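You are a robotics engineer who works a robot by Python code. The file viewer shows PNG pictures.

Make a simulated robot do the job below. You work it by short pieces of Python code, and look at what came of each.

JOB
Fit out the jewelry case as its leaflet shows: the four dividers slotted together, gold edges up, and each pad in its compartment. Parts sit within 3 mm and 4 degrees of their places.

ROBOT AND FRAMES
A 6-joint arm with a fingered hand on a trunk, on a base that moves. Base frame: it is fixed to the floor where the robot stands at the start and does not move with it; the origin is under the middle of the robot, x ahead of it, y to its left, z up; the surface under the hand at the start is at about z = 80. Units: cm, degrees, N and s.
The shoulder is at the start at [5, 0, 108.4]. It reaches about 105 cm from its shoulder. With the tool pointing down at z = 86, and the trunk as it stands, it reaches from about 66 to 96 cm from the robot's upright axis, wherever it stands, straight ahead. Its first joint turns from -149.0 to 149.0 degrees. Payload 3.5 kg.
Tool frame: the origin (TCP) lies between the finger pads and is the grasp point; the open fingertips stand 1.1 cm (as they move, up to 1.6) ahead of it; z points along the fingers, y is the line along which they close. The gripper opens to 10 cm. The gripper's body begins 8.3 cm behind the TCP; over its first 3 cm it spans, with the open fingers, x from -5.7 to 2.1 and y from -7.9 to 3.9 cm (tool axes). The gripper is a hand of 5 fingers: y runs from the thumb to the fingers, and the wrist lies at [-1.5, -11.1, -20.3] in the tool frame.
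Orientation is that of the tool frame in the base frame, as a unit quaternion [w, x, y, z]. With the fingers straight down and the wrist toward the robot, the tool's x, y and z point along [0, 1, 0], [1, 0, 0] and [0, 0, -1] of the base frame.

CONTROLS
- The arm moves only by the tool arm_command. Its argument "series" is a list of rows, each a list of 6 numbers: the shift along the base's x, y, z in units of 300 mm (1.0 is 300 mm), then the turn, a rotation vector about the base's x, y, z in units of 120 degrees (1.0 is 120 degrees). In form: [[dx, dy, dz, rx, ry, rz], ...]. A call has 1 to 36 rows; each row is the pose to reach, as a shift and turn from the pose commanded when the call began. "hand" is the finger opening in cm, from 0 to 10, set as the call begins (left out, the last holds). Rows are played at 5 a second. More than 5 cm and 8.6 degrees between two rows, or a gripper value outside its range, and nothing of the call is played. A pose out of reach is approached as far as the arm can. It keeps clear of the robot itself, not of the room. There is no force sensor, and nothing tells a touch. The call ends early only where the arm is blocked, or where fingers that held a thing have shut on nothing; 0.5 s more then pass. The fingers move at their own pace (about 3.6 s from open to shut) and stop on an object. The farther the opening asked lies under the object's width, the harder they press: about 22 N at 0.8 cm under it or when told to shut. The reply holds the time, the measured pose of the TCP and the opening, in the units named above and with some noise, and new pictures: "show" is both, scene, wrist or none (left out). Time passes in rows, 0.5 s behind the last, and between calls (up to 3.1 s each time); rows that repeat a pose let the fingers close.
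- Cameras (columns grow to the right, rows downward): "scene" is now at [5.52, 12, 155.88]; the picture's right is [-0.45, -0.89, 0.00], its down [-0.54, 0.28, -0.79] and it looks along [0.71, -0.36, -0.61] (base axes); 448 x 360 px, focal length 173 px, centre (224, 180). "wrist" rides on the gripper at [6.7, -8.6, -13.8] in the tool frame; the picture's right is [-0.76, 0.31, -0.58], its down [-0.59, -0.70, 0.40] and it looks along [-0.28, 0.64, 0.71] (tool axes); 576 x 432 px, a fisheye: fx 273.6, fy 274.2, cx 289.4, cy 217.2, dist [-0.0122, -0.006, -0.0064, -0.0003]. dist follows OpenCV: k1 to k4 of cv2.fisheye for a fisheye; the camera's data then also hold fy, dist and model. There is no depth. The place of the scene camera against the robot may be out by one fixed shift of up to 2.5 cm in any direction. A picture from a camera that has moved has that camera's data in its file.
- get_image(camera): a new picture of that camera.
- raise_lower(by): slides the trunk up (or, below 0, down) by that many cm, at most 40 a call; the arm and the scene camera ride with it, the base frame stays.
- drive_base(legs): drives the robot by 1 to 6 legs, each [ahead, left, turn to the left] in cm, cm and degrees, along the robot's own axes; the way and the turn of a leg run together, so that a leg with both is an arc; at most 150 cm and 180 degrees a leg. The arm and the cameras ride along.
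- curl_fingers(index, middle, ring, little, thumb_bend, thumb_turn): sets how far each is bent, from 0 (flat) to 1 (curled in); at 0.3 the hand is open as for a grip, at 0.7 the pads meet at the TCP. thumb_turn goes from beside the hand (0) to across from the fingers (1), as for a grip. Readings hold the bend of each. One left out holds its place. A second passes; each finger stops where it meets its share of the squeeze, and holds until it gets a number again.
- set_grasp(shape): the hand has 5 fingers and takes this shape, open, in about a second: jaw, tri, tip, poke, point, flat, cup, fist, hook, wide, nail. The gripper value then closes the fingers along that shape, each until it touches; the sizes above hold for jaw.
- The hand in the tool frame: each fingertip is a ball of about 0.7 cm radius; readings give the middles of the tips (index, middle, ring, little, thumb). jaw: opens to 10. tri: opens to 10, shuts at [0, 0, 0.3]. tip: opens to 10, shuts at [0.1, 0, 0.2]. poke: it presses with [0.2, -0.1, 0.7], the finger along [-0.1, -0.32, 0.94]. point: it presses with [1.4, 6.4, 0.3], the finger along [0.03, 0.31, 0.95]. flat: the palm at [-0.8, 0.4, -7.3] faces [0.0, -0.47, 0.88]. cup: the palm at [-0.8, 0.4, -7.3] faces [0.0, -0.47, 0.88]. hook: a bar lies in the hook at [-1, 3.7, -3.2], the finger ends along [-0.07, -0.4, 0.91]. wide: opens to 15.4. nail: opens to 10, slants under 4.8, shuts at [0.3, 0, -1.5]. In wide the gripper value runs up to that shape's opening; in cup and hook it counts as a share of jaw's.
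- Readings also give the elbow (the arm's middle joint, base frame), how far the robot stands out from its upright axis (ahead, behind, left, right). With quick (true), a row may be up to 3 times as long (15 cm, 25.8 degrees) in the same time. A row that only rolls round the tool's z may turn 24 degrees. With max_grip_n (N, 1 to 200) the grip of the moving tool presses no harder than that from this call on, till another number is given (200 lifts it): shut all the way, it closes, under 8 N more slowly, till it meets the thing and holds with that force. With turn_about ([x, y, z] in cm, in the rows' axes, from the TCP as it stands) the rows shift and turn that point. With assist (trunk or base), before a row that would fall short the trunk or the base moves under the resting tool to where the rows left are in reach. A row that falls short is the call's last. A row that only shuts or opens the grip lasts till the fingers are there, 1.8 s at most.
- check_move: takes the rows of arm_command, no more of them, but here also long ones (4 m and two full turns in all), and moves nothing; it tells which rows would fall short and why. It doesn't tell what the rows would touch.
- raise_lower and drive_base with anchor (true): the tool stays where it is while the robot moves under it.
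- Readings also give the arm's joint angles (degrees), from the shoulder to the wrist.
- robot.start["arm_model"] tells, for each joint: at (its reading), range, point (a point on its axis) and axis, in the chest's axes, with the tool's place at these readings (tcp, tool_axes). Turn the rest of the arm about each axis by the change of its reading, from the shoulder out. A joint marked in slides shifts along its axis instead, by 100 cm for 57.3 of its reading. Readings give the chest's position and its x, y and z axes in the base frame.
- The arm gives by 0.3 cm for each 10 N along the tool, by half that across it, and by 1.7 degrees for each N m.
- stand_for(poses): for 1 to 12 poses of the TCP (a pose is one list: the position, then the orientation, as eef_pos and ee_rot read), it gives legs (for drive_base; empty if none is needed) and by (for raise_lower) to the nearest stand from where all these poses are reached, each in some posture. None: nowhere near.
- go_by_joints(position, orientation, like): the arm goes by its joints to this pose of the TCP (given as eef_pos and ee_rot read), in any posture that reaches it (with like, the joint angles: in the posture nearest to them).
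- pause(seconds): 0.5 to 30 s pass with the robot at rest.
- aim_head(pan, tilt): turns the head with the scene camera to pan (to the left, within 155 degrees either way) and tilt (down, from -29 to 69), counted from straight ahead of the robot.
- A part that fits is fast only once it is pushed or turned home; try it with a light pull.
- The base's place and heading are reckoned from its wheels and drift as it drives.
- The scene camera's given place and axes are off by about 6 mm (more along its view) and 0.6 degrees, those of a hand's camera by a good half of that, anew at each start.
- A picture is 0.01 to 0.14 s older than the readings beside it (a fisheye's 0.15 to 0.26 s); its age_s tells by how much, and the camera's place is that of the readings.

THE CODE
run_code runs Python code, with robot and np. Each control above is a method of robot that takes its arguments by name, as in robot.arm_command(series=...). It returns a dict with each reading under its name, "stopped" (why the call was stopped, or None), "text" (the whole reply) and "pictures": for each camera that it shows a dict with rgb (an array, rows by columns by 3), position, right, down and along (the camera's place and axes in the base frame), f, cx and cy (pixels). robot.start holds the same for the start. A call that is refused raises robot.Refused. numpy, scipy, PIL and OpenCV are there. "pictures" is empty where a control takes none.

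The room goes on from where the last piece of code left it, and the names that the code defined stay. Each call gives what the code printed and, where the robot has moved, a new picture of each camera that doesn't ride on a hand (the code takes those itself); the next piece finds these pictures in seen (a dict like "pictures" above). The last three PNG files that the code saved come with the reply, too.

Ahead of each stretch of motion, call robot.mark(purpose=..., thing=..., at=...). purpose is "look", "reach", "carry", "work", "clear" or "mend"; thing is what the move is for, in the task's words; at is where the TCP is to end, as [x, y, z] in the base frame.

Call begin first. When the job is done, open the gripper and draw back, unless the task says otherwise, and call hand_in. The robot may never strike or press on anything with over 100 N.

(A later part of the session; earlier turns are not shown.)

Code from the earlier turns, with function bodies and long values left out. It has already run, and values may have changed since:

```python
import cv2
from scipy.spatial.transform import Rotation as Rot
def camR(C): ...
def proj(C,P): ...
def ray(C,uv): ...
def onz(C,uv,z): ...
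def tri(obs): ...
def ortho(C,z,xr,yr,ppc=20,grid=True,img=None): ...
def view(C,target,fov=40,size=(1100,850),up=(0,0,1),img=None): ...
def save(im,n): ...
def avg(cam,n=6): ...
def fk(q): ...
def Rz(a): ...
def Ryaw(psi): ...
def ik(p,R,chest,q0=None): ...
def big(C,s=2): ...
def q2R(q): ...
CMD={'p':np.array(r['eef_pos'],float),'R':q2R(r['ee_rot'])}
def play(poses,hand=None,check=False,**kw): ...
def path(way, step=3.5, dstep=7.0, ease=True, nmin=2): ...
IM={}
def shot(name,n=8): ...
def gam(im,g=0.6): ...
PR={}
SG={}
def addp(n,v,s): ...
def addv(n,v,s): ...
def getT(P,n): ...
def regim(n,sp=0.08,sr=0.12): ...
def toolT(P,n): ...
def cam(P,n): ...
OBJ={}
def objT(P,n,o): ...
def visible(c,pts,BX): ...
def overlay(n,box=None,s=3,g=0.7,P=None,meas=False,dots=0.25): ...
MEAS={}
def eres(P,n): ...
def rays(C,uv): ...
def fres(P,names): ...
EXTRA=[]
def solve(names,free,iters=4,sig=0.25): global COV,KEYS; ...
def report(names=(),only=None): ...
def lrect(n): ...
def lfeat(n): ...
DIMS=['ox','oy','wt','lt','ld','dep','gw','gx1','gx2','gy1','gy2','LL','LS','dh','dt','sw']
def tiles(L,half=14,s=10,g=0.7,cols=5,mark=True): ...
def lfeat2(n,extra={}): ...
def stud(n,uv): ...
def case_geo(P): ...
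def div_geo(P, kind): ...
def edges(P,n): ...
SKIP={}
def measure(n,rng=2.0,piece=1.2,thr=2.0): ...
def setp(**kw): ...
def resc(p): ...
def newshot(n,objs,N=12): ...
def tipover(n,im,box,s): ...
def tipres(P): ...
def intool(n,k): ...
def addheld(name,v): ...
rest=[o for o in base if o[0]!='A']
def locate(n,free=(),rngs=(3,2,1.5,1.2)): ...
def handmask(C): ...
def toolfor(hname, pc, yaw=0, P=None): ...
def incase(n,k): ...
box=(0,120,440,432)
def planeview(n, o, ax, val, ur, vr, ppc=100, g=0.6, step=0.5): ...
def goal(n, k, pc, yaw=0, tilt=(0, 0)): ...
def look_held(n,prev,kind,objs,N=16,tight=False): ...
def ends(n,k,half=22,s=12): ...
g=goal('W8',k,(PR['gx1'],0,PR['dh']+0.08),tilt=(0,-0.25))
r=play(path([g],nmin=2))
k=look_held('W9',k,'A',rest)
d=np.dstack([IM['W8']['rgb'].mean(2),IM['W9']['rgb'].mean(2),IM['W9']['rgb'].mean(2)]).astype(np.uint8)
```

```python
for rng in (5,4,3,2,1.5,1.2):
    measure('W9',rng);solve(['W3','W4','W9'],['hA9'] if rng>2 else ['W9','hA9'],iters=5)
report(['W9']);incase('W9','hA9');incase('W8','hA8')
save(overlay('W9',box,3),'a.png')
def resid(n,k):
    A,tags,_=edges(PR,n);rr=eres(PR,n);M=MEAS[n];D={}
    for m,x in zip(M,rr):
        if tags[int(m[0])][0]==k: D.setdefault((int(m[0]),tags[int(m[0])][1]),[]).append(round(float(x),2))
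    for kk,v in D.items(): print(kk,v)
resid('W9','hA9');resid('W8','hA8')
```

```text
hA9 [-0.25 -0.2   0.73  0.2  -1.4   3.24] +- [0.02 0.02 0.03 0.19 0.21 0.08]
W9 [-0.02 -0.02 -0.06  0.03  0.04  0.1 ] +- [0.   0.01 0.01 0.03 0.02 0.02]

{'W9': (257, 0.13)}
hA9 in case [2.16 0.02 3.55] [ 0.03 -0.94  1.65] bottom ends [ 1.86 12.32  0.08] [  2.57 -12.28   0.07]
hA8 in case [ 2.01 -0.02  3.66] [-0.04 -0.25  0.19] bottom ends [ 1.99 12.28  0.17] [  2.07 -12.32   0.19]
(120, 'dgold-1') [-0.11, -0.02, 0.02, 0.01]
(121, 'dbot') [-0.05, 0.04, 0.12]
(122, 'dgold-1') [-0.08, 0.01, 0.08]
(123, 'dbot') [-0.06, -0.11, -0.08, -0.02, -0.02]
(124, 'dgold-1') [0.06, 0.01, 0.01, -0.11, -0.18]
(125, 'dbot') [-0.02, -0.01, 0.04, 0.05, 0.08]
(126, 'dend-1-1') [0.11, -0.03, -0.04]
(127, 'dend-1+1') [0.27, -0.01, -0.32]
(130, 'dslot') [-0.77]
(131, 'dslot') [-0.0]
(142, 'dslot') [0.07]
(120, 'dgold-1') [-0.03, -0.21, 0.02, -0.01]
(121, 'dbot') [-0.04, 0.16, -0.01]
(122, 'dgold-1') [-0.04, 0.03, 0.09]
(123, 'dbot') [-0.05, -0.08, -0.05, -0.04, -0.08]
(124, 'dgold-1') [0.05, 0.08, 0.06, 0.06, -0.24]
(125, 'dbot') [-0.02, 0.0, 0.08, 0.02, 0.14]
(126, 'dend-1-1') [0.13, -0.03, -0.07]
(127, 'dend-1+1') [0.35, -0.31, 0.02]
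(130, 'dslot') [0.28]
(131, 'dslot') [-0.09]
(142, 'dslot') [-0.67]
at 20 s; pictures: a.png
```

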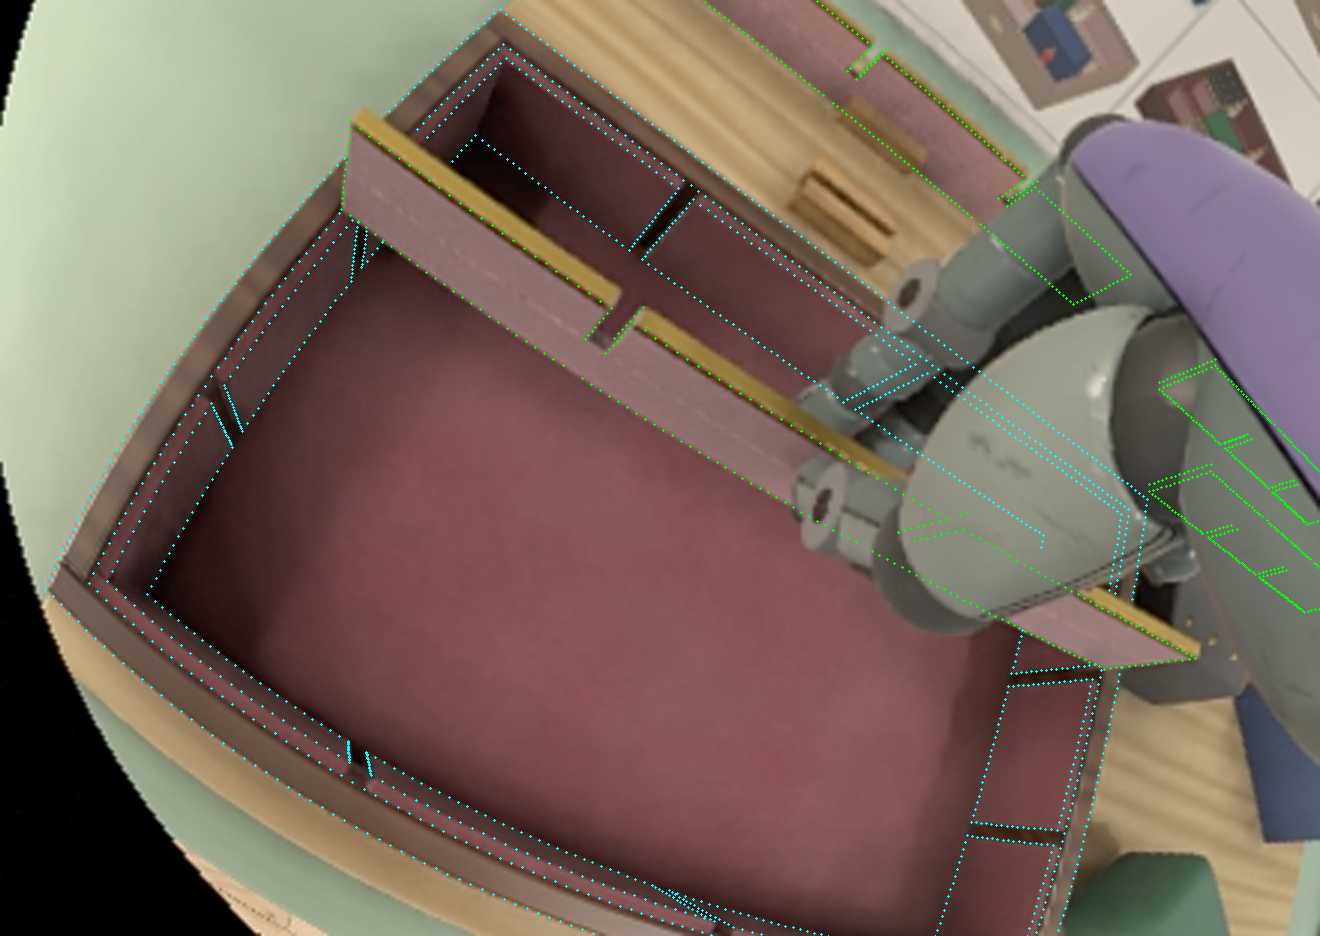

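```python
def locate(n,free=(),rngs=(3,2,1.5,1.2)):
    ref=[m for m in ['W2','W3','W4'] if m!=n]
    solve(ref+[n],[n],iters=2)
    SKIP0=SKIP.get(n,())
    SKIP[n]=tuple(SKIP0)+tuple(free)
    for rng in (3,2,1.5): measure(n,rng);solve(ref+[n],[n],iters=3)
    SKIP[n]=SKIP0
    if free:
        for rng in (6,5,4,3,2): measure(n,rng);solve([n],list(free),iters=5)
    for rng in (1.5,1.2): measure(n,rng);solve(ref+[n],[n]+list(free),iters=3)
    report([n]);pt,Rt=toolT(PR,n)
    print('tool vs cmd',pt-IM[n]['cp'],np.degrees(Rot.from_matrix(Rt@IM[n]['cR'].T).as_rotvec()),'tips',IM[n]['tips'][[0,1,4]].ravel())
g=goal('W9',k,(PR['gx1']-0.05,0,PR['dh']+0.08),tilt=(0,-0.9));print(g[0]-CMD['p'])
r=play(path([g],nmin=3))
k=look_held('W10',k,'A',rest)
save(overlay('W10',box,3),'a.png');save(ends('W10',k),'b.png')
```

```text
[-0.02 -0.02  0.01]
t 21.3 rows 3 stopped None pos [74.37, 6.32, 88.81] err [-0.14  0.12 -0.08] [-0.05 -0.03  0.06] gap 0.06 q [-33.8, 79.3, 0.0, 9.0, -31.2, -56.3, 58.2] chest z 121.15
leaflet points 52
hA10 [-0.24 -0.19  0.7   0.34 -1.63  3.1 ] +- [0.02 0.02 0.03 0.18 0.22 0.07]
W10 [-0.19 -0.05  0.04  0.04  0.16  0.26] +- [0.   0.01 0.01 0.03 0.02 0.02]

{'W10': (262, 0.12)}
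tool vs cmd [-0.18  0.05  0.03] [-0.05 -0.04  0.33] tips [ 0.7   0.64  0.2  -0.96  0.68  0.3  -0.12 -0.76  0.3 ]
hA10 in case [ 2.08 -0.06  3.46] [ 0.05 -1.07  0.21] bottom ends [ 2.1  12.25 -0.01] [  2.19 -12.35  -0.03]
at 21 s; pictures: scene, a.png, b.png
```

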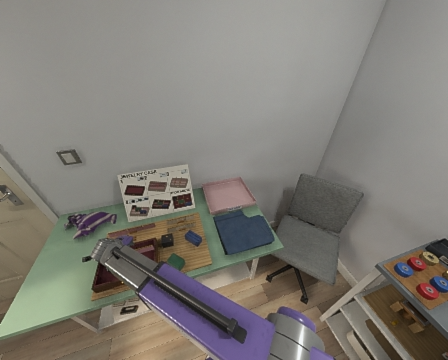

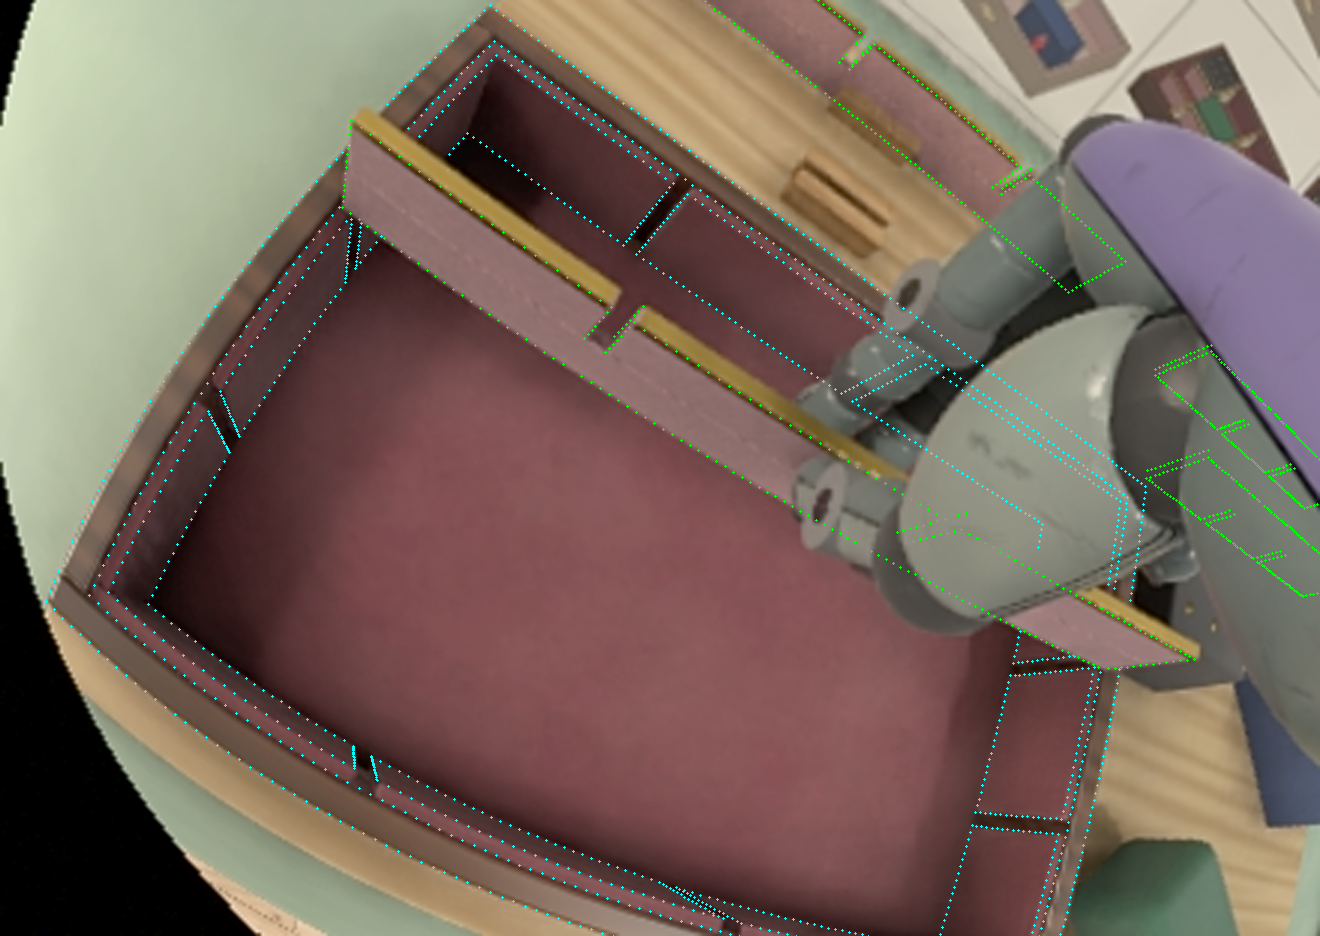

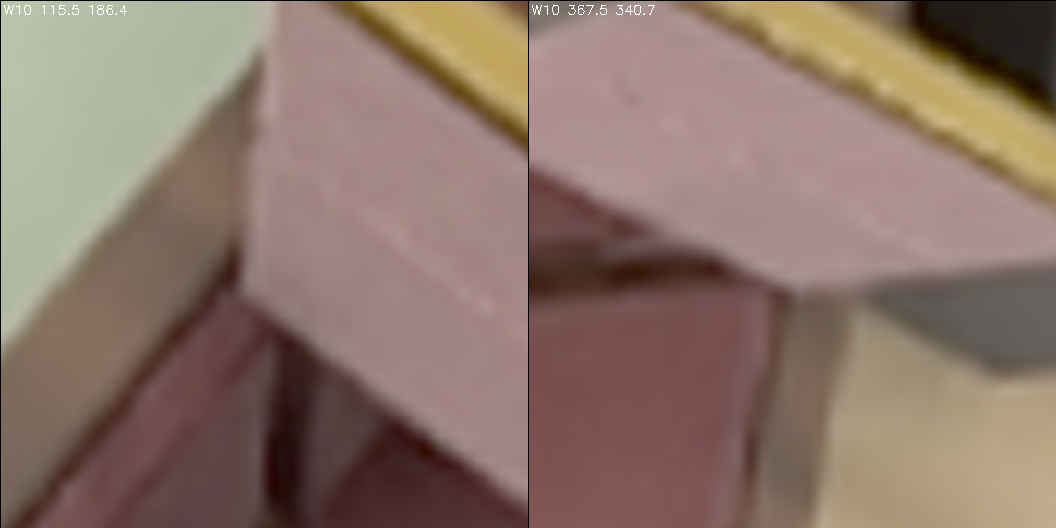

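```python
g1=goal('W10',k,(PR['gx1']-0.05,0.02,PR['dh']-0.02),tilt=(0,-1.0))
g2=goal('W10',k,(PR['gx1']-0.05,0.02,PR['dh']-0.55),tilt=(0,-1.0));print(g1[0]-CMD['p'])
r=play([g1,(g1[0]*0.6+g2[0]*0.4,g1[1]),g2])
k=look_held('W11',k,'A',rest)
save(overlay('W11',box,3),'a.png');save(ends('W11',k),'b.png')
```

```text
[0.07 0.06 0.  ]
t 22.2 rows 3 stopped None pos [74.51, 6.27, 88.29] err [-0.07  0.01 -0.08] [-0.01 -0.11  0.27] gap 0.05 q [-33.8, 78.9, 0.0, 9.1, -31.3, -56.0, 58.3] chest z 121.15
leaflet points 54
hA11 [-0.26 -0.19  0.74  0.57 -1.6   3.27] +- [0.02 0.02 0.03 0.18 0.22 0.08]
W11 [-0.1  -0.    0.27  0.05  0.07  0.03] +- [0.   0.01 0.01 0.03 0.02 0.02]

{'W11': (255, 0.11)}
tool vs cmd [-0.15  0.02  0.22] [-0.07 -0.07  0.31] tips [ 0.7   0.64  0.2  -0.96  0.68  0.3  -0.12 -0.76  0.3 ]
hA11 in case [2.16 0.   3.16] [ 0.21 -1.    0.15] bottom ends [ 2.18 12.32 -0.28] [  2.25 -12.29  -0.37]
at 22 s; pictures: scene, a.png, b.png
```

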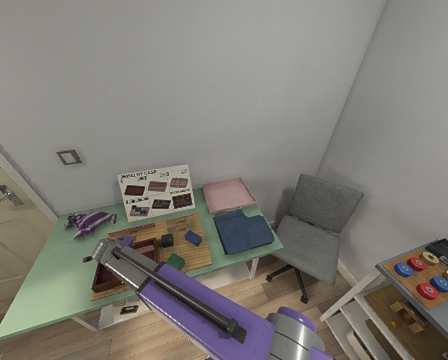

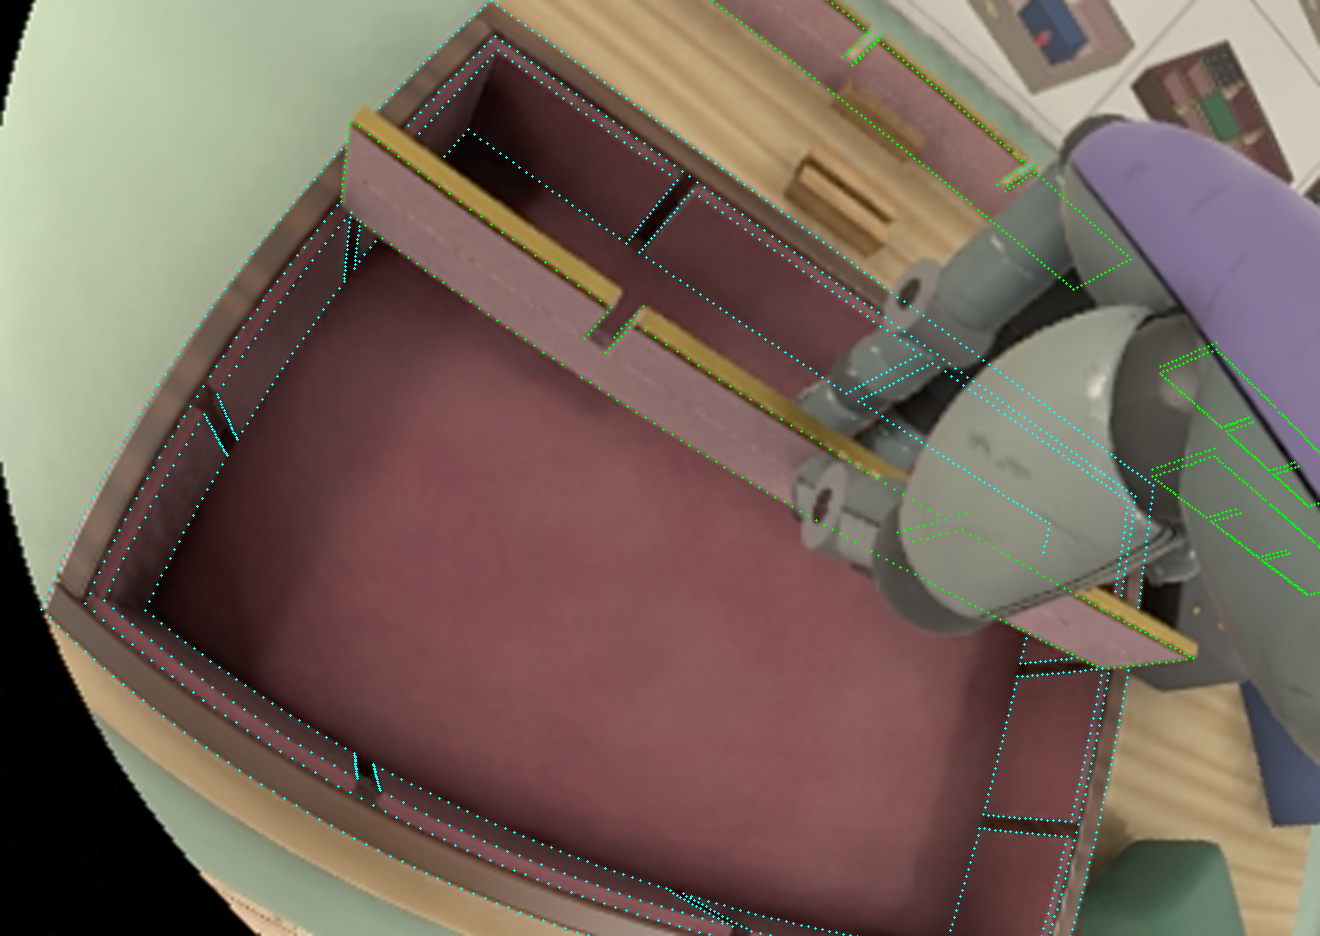

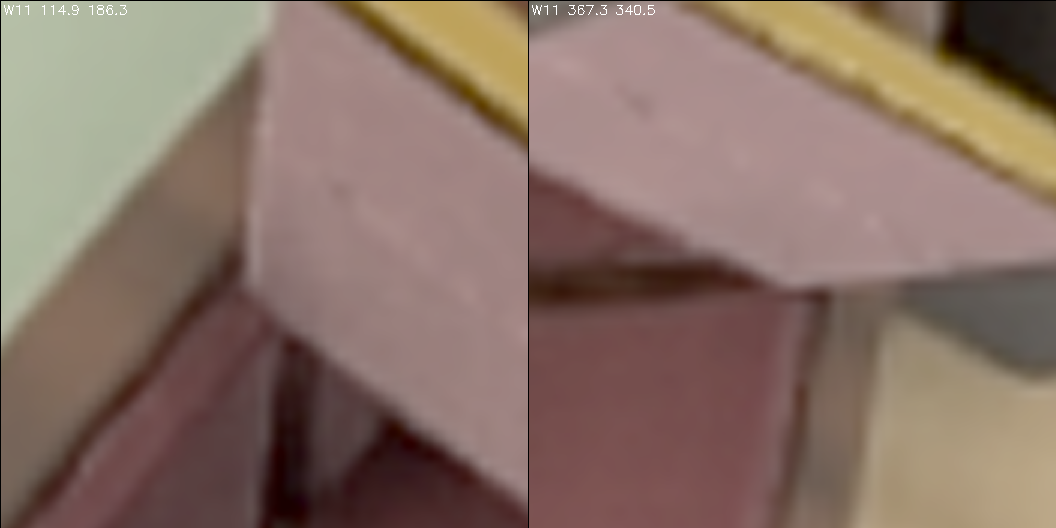

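```python
g=goal('W11',k,(PR['gx1']-0.03,0.0,PR['dh']-1.0),tilt=(0.1,-0.7));print(g[0]-CMD['p'])
r=play(path([g],nmin=2))
k=look_held('W12',k,'A',rest)
save(ends('W12',k),'b.png')
```

```text
[-0.01 -0.   -0.68]
t 23.0 rows 2 stopped None pos [74.53, 6.31, 87.77] err [-0.04  0.05  0.08] [ 0.17 -0.03  0.  ] gap 0.56 q [-33.7, 78.4, 0.0, 9.3, -31.1, -56.1, 58.7] chest z 121.15
leaflet points 60
hA12 [-0.23 -0.11  0.74 -2.71 -0.68  3.81] +- [0.02 0.02 0.04 0.26 0.22 0.11]
W12 [-0.07 -0.01  0.1   0.02  0.08  0.01] +- [0.   0.   0.01 0.03 0.02 0.02]

{'W12': (249, 0.13)}
tool vs cmd [-0.07  0.04  0.16] [0.14 0.14 0.01] tips [ 0.94  0.59  0.23 -0.96  0.68  0.3  -0.05 -0.63  0.2 ]
hA12 in case [2.25 0.11 2.41] [-3.    0.46  0.24] bottom ends [ 2.17 12.22 -1.71] [  2.28 -12.36  -0.42]
at 23 s; pictures: scene, b.png
```

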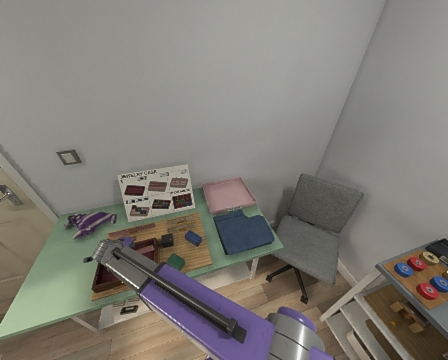

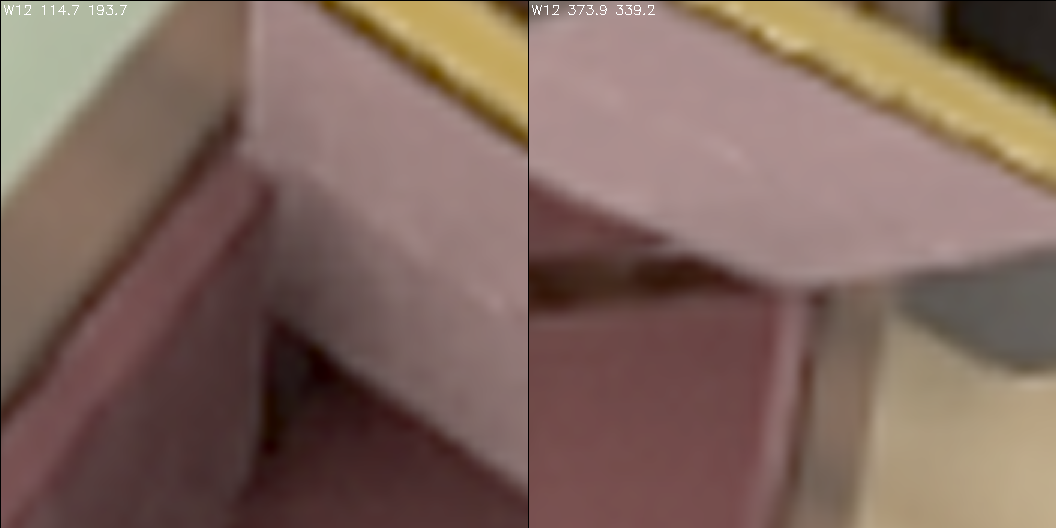

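```python
robot.mark(purpose='work',thing='near long divider (into its grooves)',at=[74.5,6.3,85.1])
g=goal('W12',k,(2.15,0.13,2.35),yaw=-0.5,tilt=(-2.6,0.4));print(g[0]-CMD['p'])
r=play(path([g],nmin=2))
k=look_held('W13',k,'A',rest)
save(ends('W13',k),'b.png');save(overlay('W13',box,3),'a.png')
```

```text
[-0.1   0.04 -0.06]
t 23.9 rows 2 stopped None pos [74.5, 6.37, 87.63] err [0.03 0.07 0.  ] [ 0.02 -0.02  0.17] gap 0.54 q [-33.8, 78.3, 0.0, 9.2, -31.2, -55.9, 59.5] chest z 121.15
leaflet points 59
hA13 [-0.22 -0.13  0.74 -1.78 -1.41  4.  ] +- [0.02 0.02 0.04 0.25 0.21 0.1 ]
W13 [-0.17 -0.03  0.09  0.1   0.01 -0.04] +- [0.   0.   0.01 0.03 0.02 0.01]

{'W13': (250, 0.13)}
tool vs cmd [-0.09  0.02  0.1 ] [0.15 0.05 0.28] tips [ 0.94  0.59  0.23 -0.96  0.68  0.3  -0.05 -0.63  0.2 ]
hA13 in case [2.15 0.08 2.3 ] [-1.65 -0.41 -0.04] bottom ends [ 2.18 12.28 -1.53] [  2.16 -12.32  -0.83]
at 24 s; pictures: scene, b.png, a.png
```

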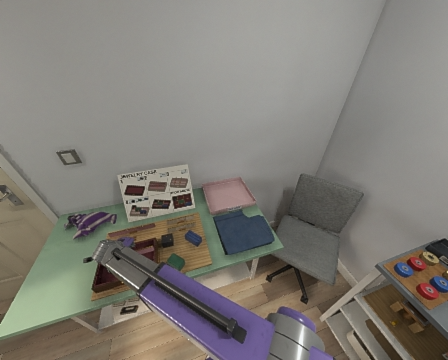

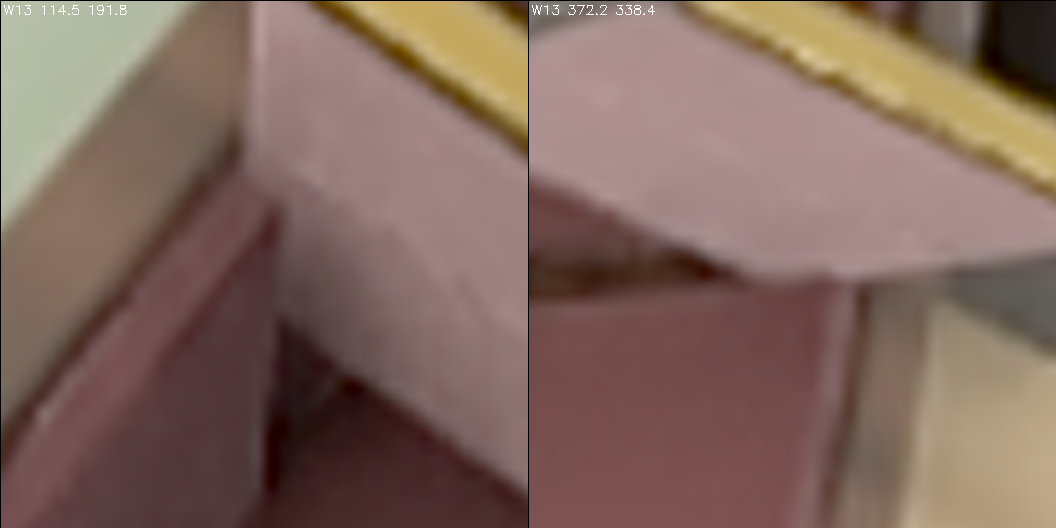

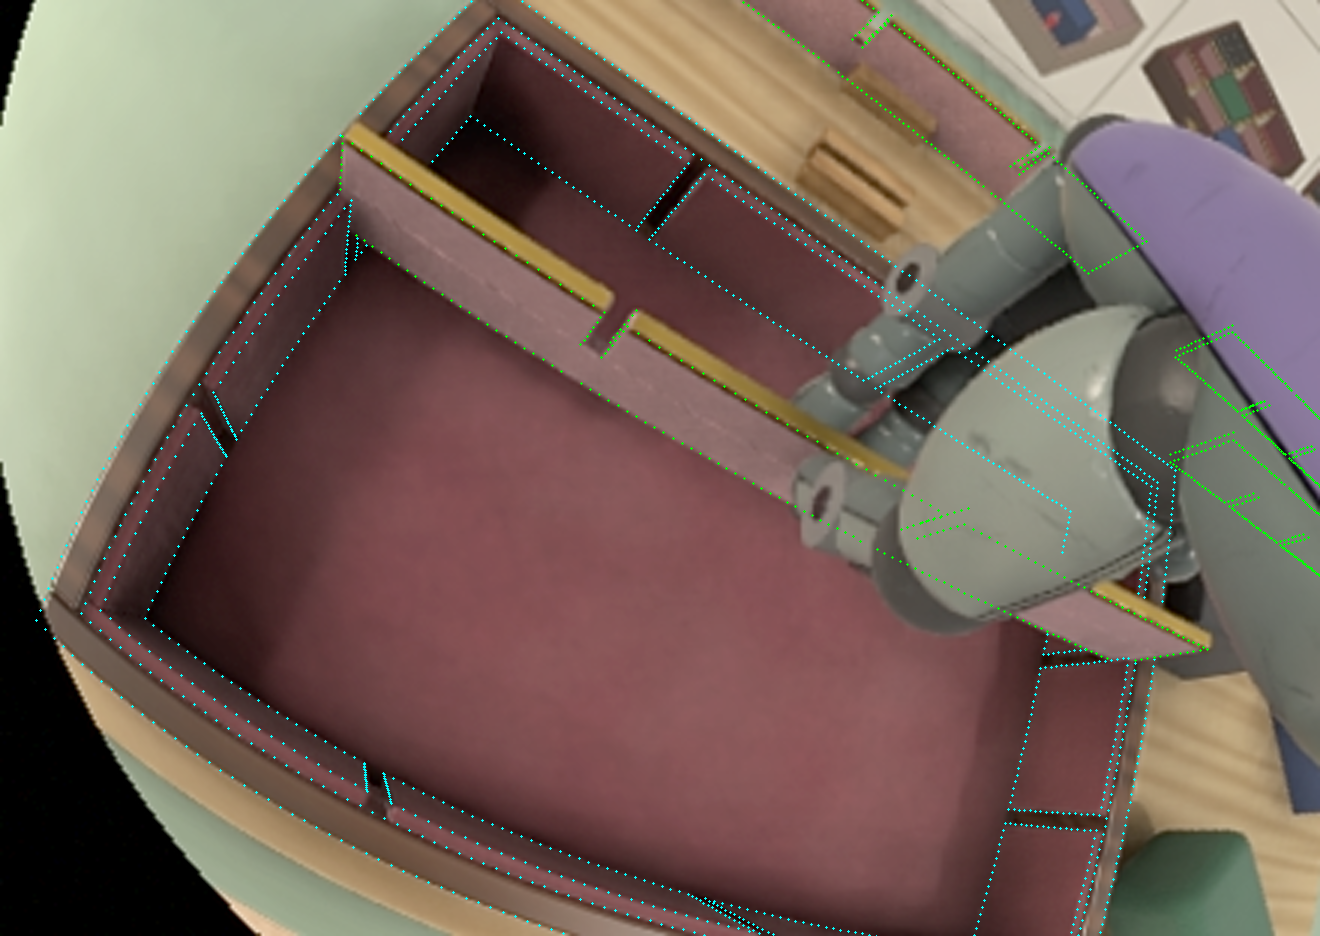

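```python
g1=goal('W13',k,(2.16,0.02,1.6),yaw=-0.1,tilt=(-0.4,-0.2))
g=goal('W13',k,(2.17,0.0,PR['dh']-PR['dep']-0.12),yaw=-0.1,tilt=(0,0));print(g[0]-CMD['p'])
r=play(path([g1,g],step=0.6))
k=look_held('W14',k,'A',rest)
save(gam(big(IM['W14'],3),0.7)[240:,:1400],'b.png');save(overlay('W14',(0,80,440,432),3),'a.png')
```

```text
[ 0.01 -0.06 -2.79]
t 25.4 rows 7 stopped None pos [74.51, 6.2, 85.14] err [ 0.02 -0.03  0.3 ] [ 0.37 -0.16  0.2 ] gap 0.56 q [-33.2, 76.0, 0.0, 9.4, -30.4, -52.7, 60.7] chest z 121.15
leaflet points 62
hA14 [-0.23 -0.15  0.75 -1.15 -0.95  4.49] +- [0.08 0.02 0.15 0.64 0.37 0.3 ]
W14 [-0.06 -0.15  0.09 -0.04  0.12  0.02] +- [0.   0.   0.01 0.03 0.02 0.02]

{'W14': (221, 0.17)}
tool vs cmd [-0.02  0.04  0.27] [0.33 0.1  0.24] tips [ 0.94  0.59  0.23 -0.96  0.68  0.3  -0.05 -0.63  0.2 ]
hA14 in case [ 2.23  0.01 -0.31] [0.81 0.52 0.36] bottom ends [ 2.12 12.36 -3.62] [  2.27 -12.24  -3.97]
at 25 s; pictures: scene, b.png, a.png
```

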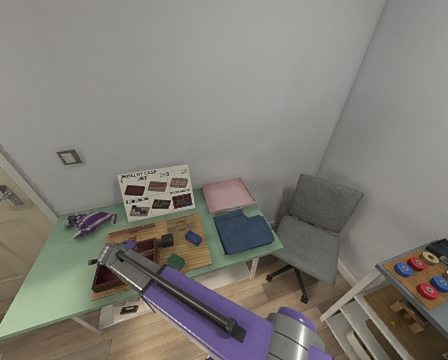

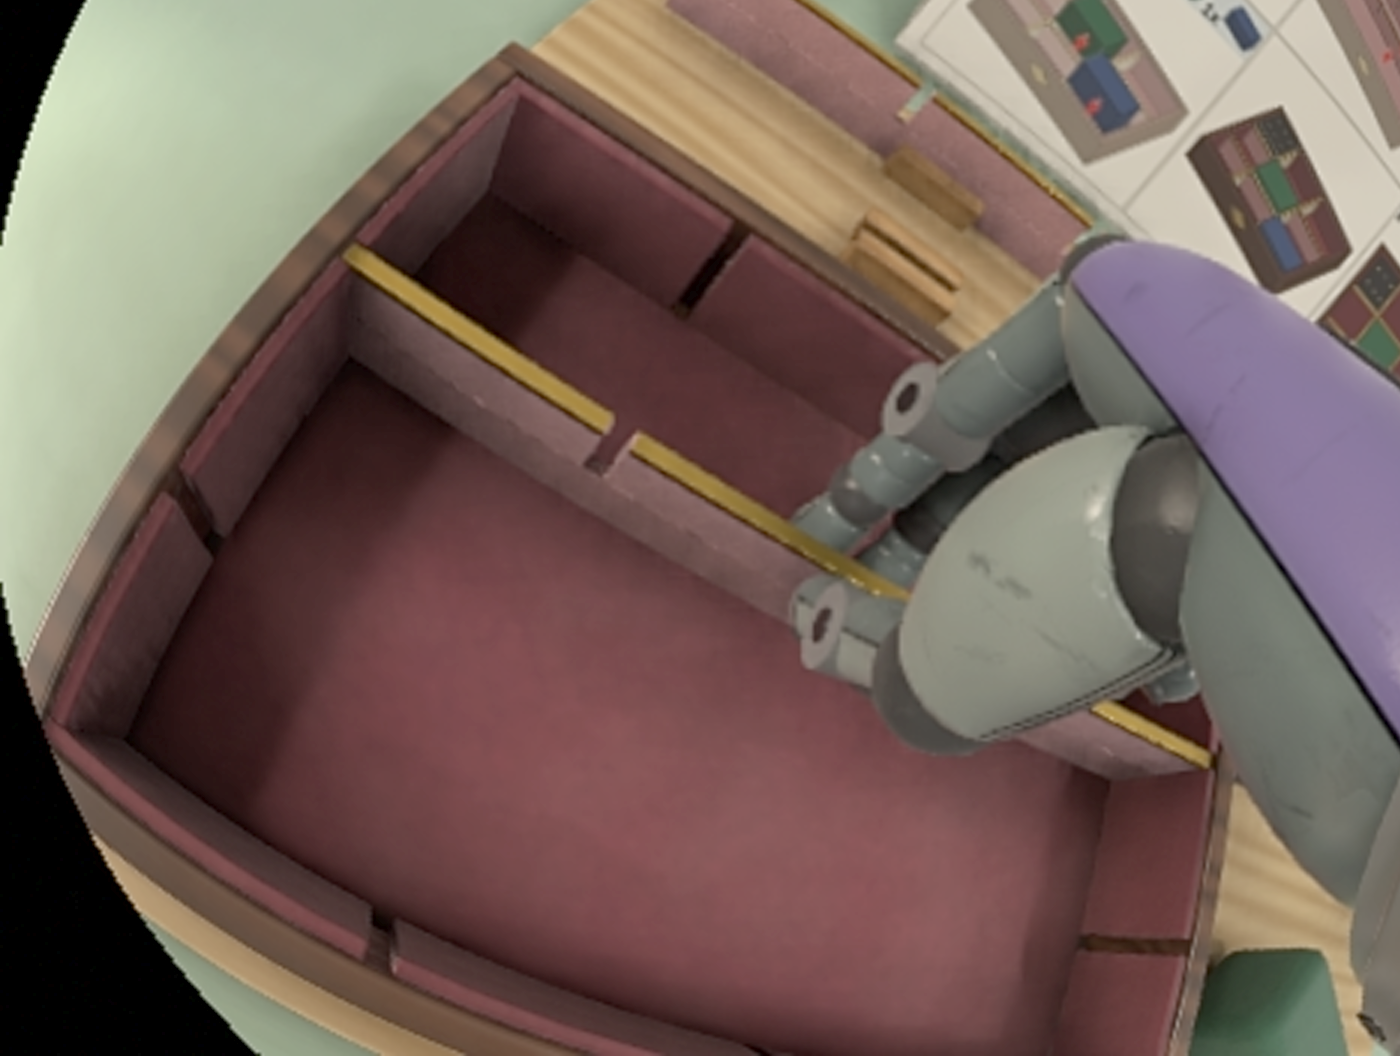

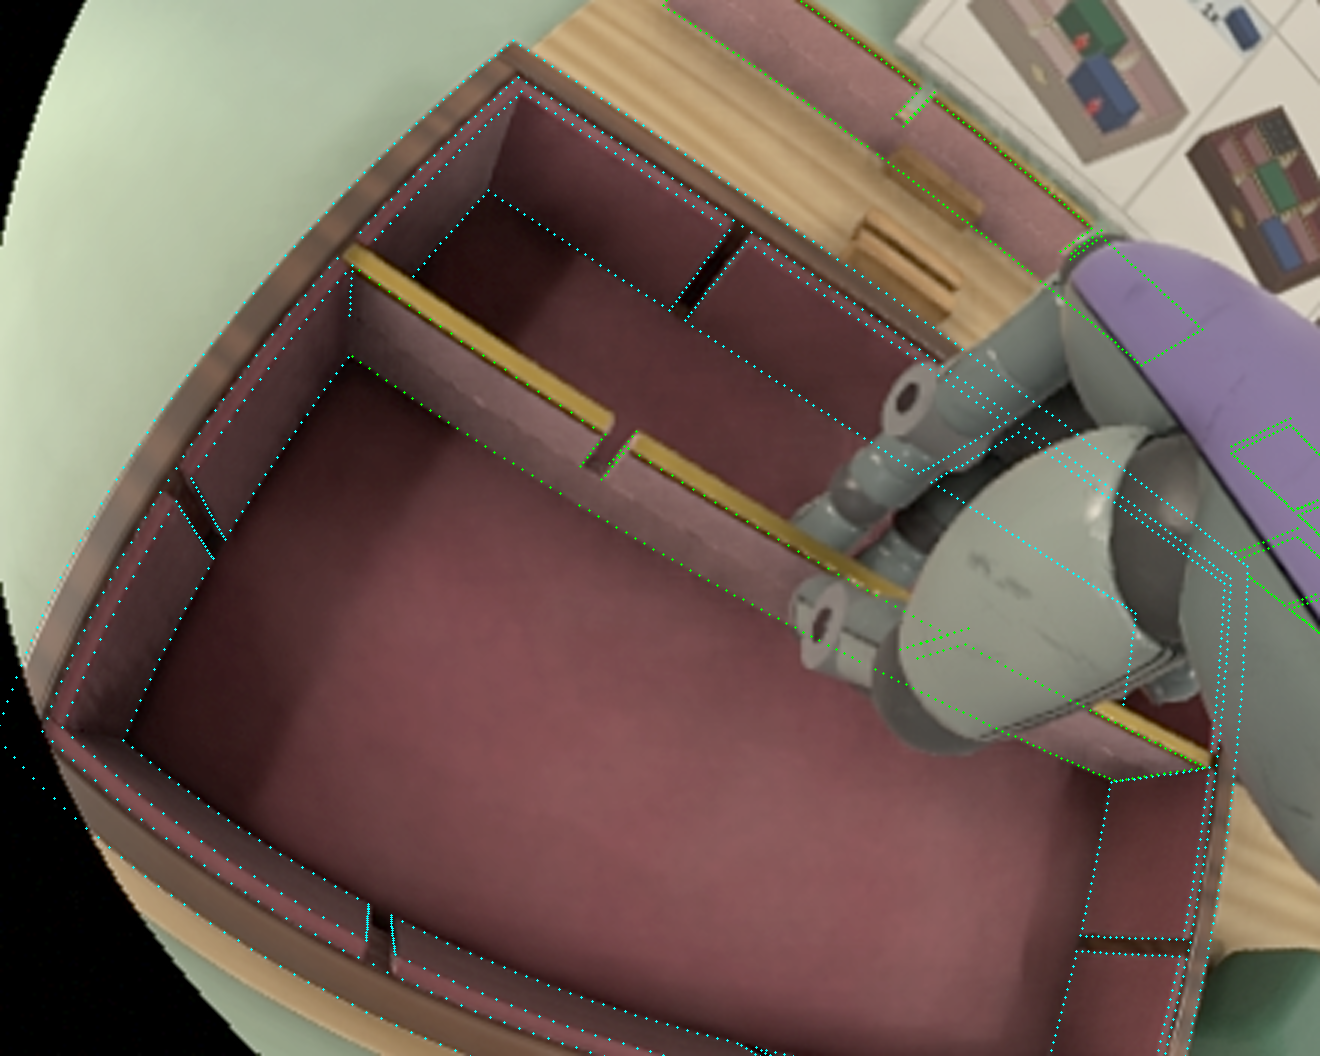

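```python
EXTRA.append(lambda P:np.array([(P['hA7.x']+0.04)/0.06]))
for kk in PR:
    if kk.startswith('hA') and kk[-1] in 'xyz': SG[kk]=1.0
addv('Ain',[PR['gx1'],0,PR['dh']-PR['dep'],0,0,0],[.05,.05,.1,.1,.7,.2])
OBJ['W14']=rest+[('Ain','A','case')]
NS=['W0','W1','W2','W3','W4','W5','W7','W10','W14']
for rng in (1.5,1.2):
    for n in NS: measure(n,rng)
    solve(NS,NS+['mount','case','A','B','C','D','hA7','hA10','Ain']+DIMS,iters=3)
report(NS)
pB,RB=getT(PR,'B');gB=pB+RB@[0.06,0,-0.72];print(gB)
robot.mark(purpose='clear',thing='near long divider',at=[float(x) for x in CMD['p']+[0,0,3.5]])
r=play([(CMD['p'],CMD['R'])],hand=2.4)
robot.mark(purpose='reach',thing='far long divider',at=[float(x) for x in gB])
p0=CMD['p'].copy();Rg=Ryaw(PR['B.c']-0.15)
poses=path([(p0+[0.2,0,2.8],CMD['R']),((p0+gB)/2+[0,0,5],Rg),(gB+[-0.1,0,3.2],Rg),(gB,Rg)],step=2.5)
print(play(poses,check=True)['text'])
r=play(poses)
objs=rest+[('Ain','A','case')]
newshot('W15',objs);locate('W15');print(intool('W15','B'))
save(overlay('W15',box,3),'a.png')
```

```text
mount [-0.16  0.21 -0.14 -0.03 -0.12 -0.19] +- [0.09 0.07 0.13 0.1  0.07 0.1 ]
W0 [-0.15  0.39  0.12 -0.11  0.02 -0.24] +- [0.04 0.04 0.04 0.07 0.07 0.05]
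W1 [-0.03 -0.13  0.01  0.09 -0.12  0.08] +- [0.06 0.05 0.05 0.06 0.08 0.06]
W2 [ 0.04  0.05 -0.11 -0.06 -0.09 -0.02] +- [0.06 0.06 0.06 0.06 0.07 0.06]
W3 [ 0.05  0.18 -0.1   0.    0.   -0.07] +- [0.03 0.03 0.03 0.06 0.05 0.05]
case [72.2   6.45 86.01 -0.07 -0.1  -9.24] +- [0.07 0.09 0.13 0.06 0.09 0.1 ]
A [87.06  4.36 84.82  0.02 -0.16 -9.22] +- [0.06 0.09 0.13 0.09 0.31 0.12]
B [92.5   3.49 84.81 -0.01 -0.31 -9.25] +- [0.07 0.09 0.13 0.09 0.48 0.13]
C [ 81.69 -22.54  84.74  -0.    -0.07  -9.32] +- [0.08 0.13 0.16 0.1  0.61 0.21]
D [ 87.59 -23.53  84.79   0.    -0.29  -9.21] +- [0.09 0.11 0.16 0.1  0.69 0.25]
W4 [-0.04  0.   -0.01 -0.02 -0.02  0.01] +- [0.03 0.04 0.04 0.06 0.05 0.05]
W5 [ 0.   -0.09 -0.09 -0.01  0.08 -0.07] +- [0.04 0.04 0.04 0.05 0.05 0.05]
hA7 [-0.07 -0.25  0.59 -0.08 -0.5   1.27] +- [0.05 0.09 0.13 0.21 0.33 0.14]
W7 [ 0.12  0.07  0.14  0.07 -0.03 -0.03] +- [0.03 0.03 0.03 0.05 0.05 0.05]
hA10 [-0.09 -0.27  0.55  0.32 -1.52  3.07] +- [0.06 0.09 0.13 0.2  0.32 0.13]
W10 [-0.14 -0.01  0.02  0.03  0.12  0.21] +- [0.03 0.03 0.03 0.05 0.05 0.05]
W14 [-0.   -0.1   0.07 -0.04  0.07 -0.03] +- [0.03 0.03 0.03 0.05 0.05 0.05]
Ain [ 2.21  0.02 -0.29  0.01  0.55 -0.  ] +- [0.04 0.02 0.07 0.1  0.3  0.06]
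ox=9.177(0.013) oy=13.163(0.019) wt=0.827(0.006) lt=0.338(0.006) ld=0.122(0.010) dep=3.890(0.015) gw=0.492(0.006) gx1=2.191(0.009) gx2=-3.311(0.007) gy1=5.836(0.011) gy2=-2.569(0.015) LL=12.309(0.024) LS=8.313(0.083) dh=3.467(0.028) dt=0.405(0.019) sw=0.505(0.016)
{'W0': (384, 0.15), 'W1': (109, 0.13), 'W2': (178, 0.17), 'W3': (378, 0.12), 'W4': (176, 0.14), 'W5': (152, 0.11), 'W7': (256, 0.11), 'W10': (262, 0.12), 'W14': (217, 0.16)}
[92.56  3.48 84.09]
t 27.1 rows 1 stopped None pos [74.48, 6.27, 84.8] err [-0.01  0.04 -0.04] [ 0.3  -0.07  0.13] gap 2.62 q [-33.3, 75.9, 0.0, 9.4, -30.5, -52.7, 60.9] chest z 121.15
every row is in reach
fingertips at the last pose, as now bent (base frame): [[94.6, 4.0, 83.7], [94.3, 2.3, 83.7], [90.5, 1.4, 88.2], [90.4, 0.5, 89.1], [90.5, 3.9, 83.9]]
t 29.9 rows 12 stopped None pos [92.61, 3.53, 84.12] err [0.05 0.05 0.03] [0.26 0.22 0.16] gap 2.62 q [-24.2, 77.8, 0.0, 17.4, -25.7, -48.5, 45.4] chest z 121.15
leaflet points 35
W15 [-0.01  0.07  0.17 -0.01  0.06  0.1 ] +- [0.01 0.01 0.01 0.04 0.05 0.04]

{'W15': (55, 0.16)}
tool vs cmd [-0.03  0.18  0.23] [0.21 0.25 0.27] tips [ 0.9   1.92  0.39 -0.87  1.92  0.36  0.01 -1.98  0.2 ]
[-0.01 -0.17  0.49 -0.17 -0.59 -0.11]
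at 30 s; pictures: scene, a.png
```

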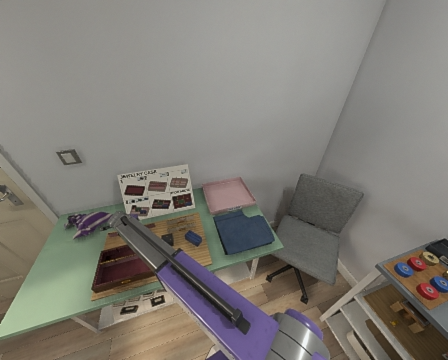

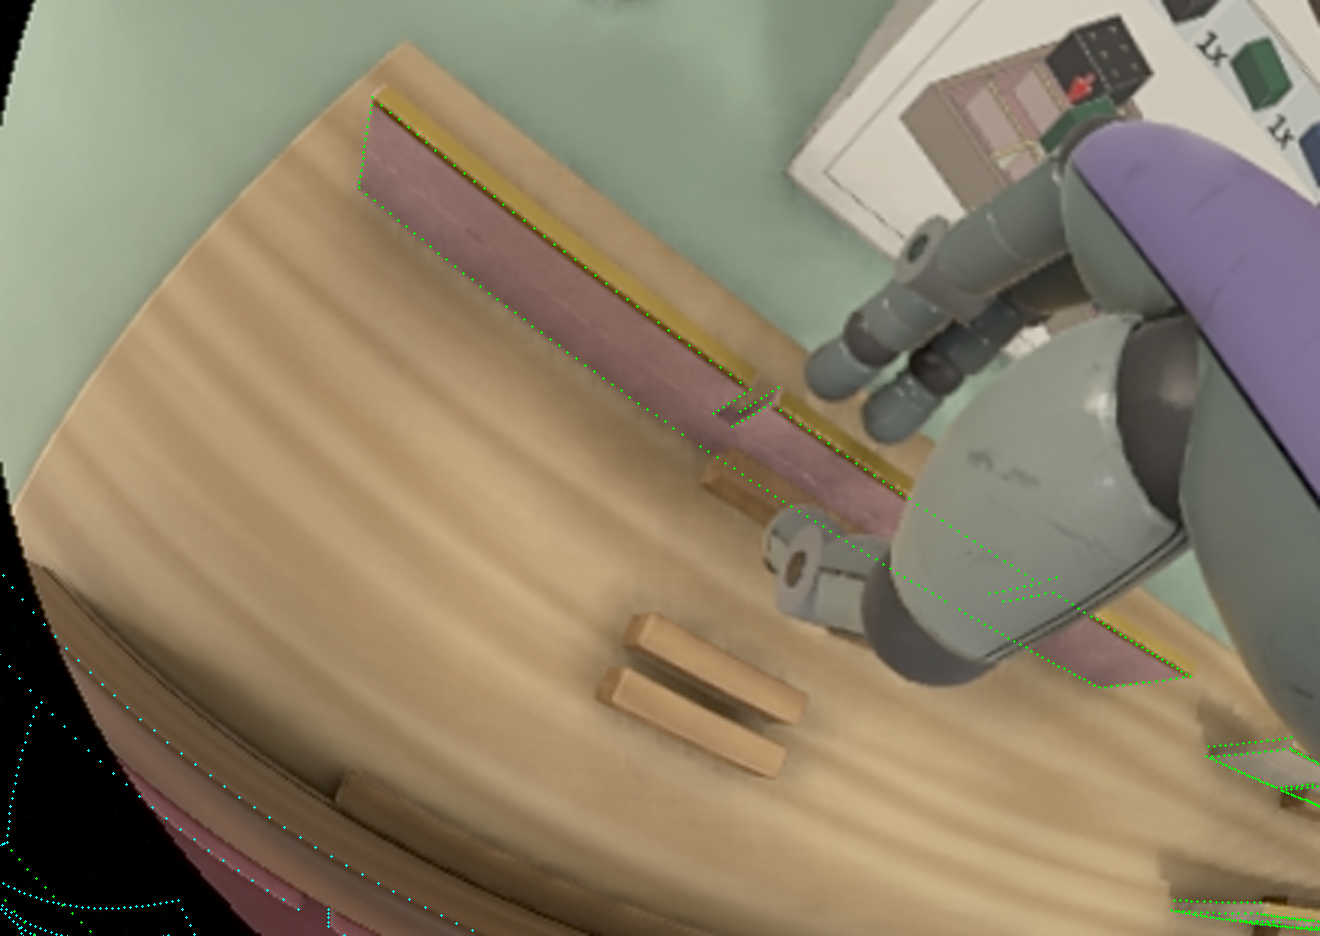

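```python
r=play([(CMD['p'],CMD['R'])],hand=0,max_grip_n=14);print(r['fingertips'])
v=intool('W15','B');v[0]=-0.07;v[5]=1.5;addheld('hB15',v)
pT,RT=toolfor('hB15',(PR['gx2'],0,PR['dh']+0.5),yaw=180);print(pT)
p0=CMD['p'].copy();R_=CMD['R'];tot=180-1.5+0.1
way=[(p0+[0,0,2.0],R_),(p0+[-1.0,0.15,5.8],R_)]
for f,ff in [(0.15,0.2),(0.35,0.42),(0.55,0.64),(0.75,0.84),(0.9,0.96)]:
    p=p0+(pT-p0)*ff;p[2]=91.0 if f<0.8 else 90.4;way.append((p,Rz(tot*f)@R_))
way.append((pT,Rz(tot)@R_))
poses=path(way,step=2.2,dstep=7.5);print(len(poses))
ck=play(poses,check=True);print(ck['text'])
if ck['text'].startswith('every row'):
    robot.mark(purpose='carry',thing='far long divider',at=[float(pT[0]),float(pT[1]),85.1])
    r=play(poses);print(r['fingertips'])
    objs=[('case','case','w'),('Ain','A','case'),('C','C','w'),('D','D','w')]
    addheld('hB16',v);newshot('W16',objs+[('hB16','B','tool')],16)
    save(overlay('W16',(0,0,576,432),2),'a.png')
```

```text
t 32.8 rows 1 stopped None pos [92.62, 3.5, 84.13] err [0.06 0.02 0.04] [0.25 0.06 0.16] gap 0.15 q [-24.2, 77.8, 0.0, 17.4, -25.8, -48.5, 45.4] chest z 121.23
[[0.88, 0.61, 0.21], [-0.77, 0.59, 0.44], [-2.27, -1.83, -4.46], [-3.22, -1.76, -5.41], [0.11, -0.83, 0.32]]
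[68.83  6.82 89.48]
29
every row is in reach
fingertips at the last pose, as now bent (base frame): [[68.1, 6.1, 89.3], [68.4, 7.8, 89.1], [71.0, 8.8, 94.0], [71.1, 9.7, 94.9], [69.6, 6.6, 89.3]]
t 39.0 rows 29 stopped None pos [68.76, 6.76, 89.56] err [-0.07 -0.06  0.08] [-0.22  0.26  0.18] gap 0.17 q [-26.4, 81.7, 0.0, 16.8, 22.8, -111.3, -140.5] chest z 121.23
[[0.76, 0.41, 0.22], [-0.83, 0.45, 0.31], [-2.29, -1.97, -5.55], [-3.27, -1.74, -6.29], [0.02, -0.89, 0.21]]
leaflet points 0
at 39 s; pictures: scene, a.png
```

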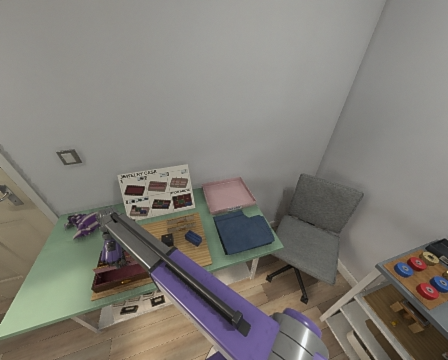

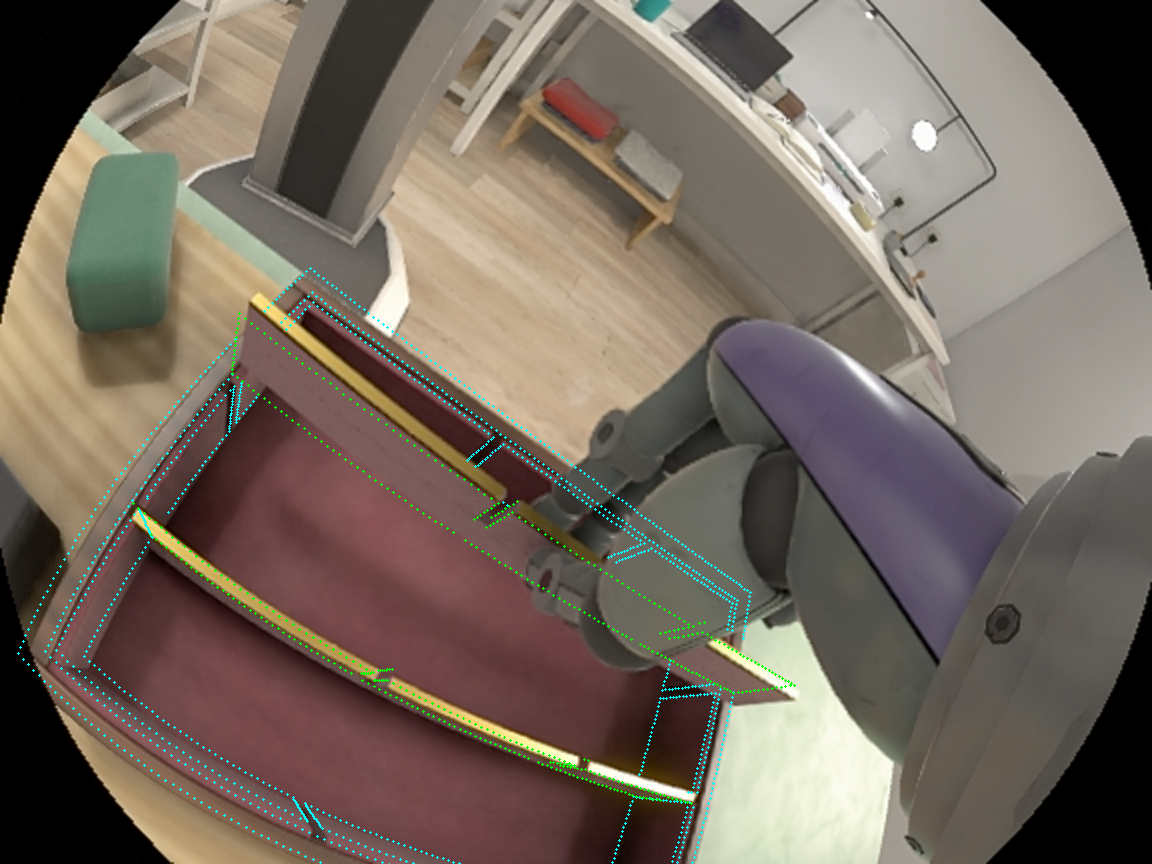

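```python
def crop(n,box,s=3,g=0.6):
    x0,y0,x1,y1=box;return cv2.resize(gam(IM[n]['rgb'],g)[y0:y1,x0:x1],None,fx=s,fy=s,interpolation=cv2.INTER_CUBIC)
save(crop('W16',box),'a.png');save(overlay('W16',box,3),'b.png')
```

```text
at 39 s; pictures: a.png, b.png
```

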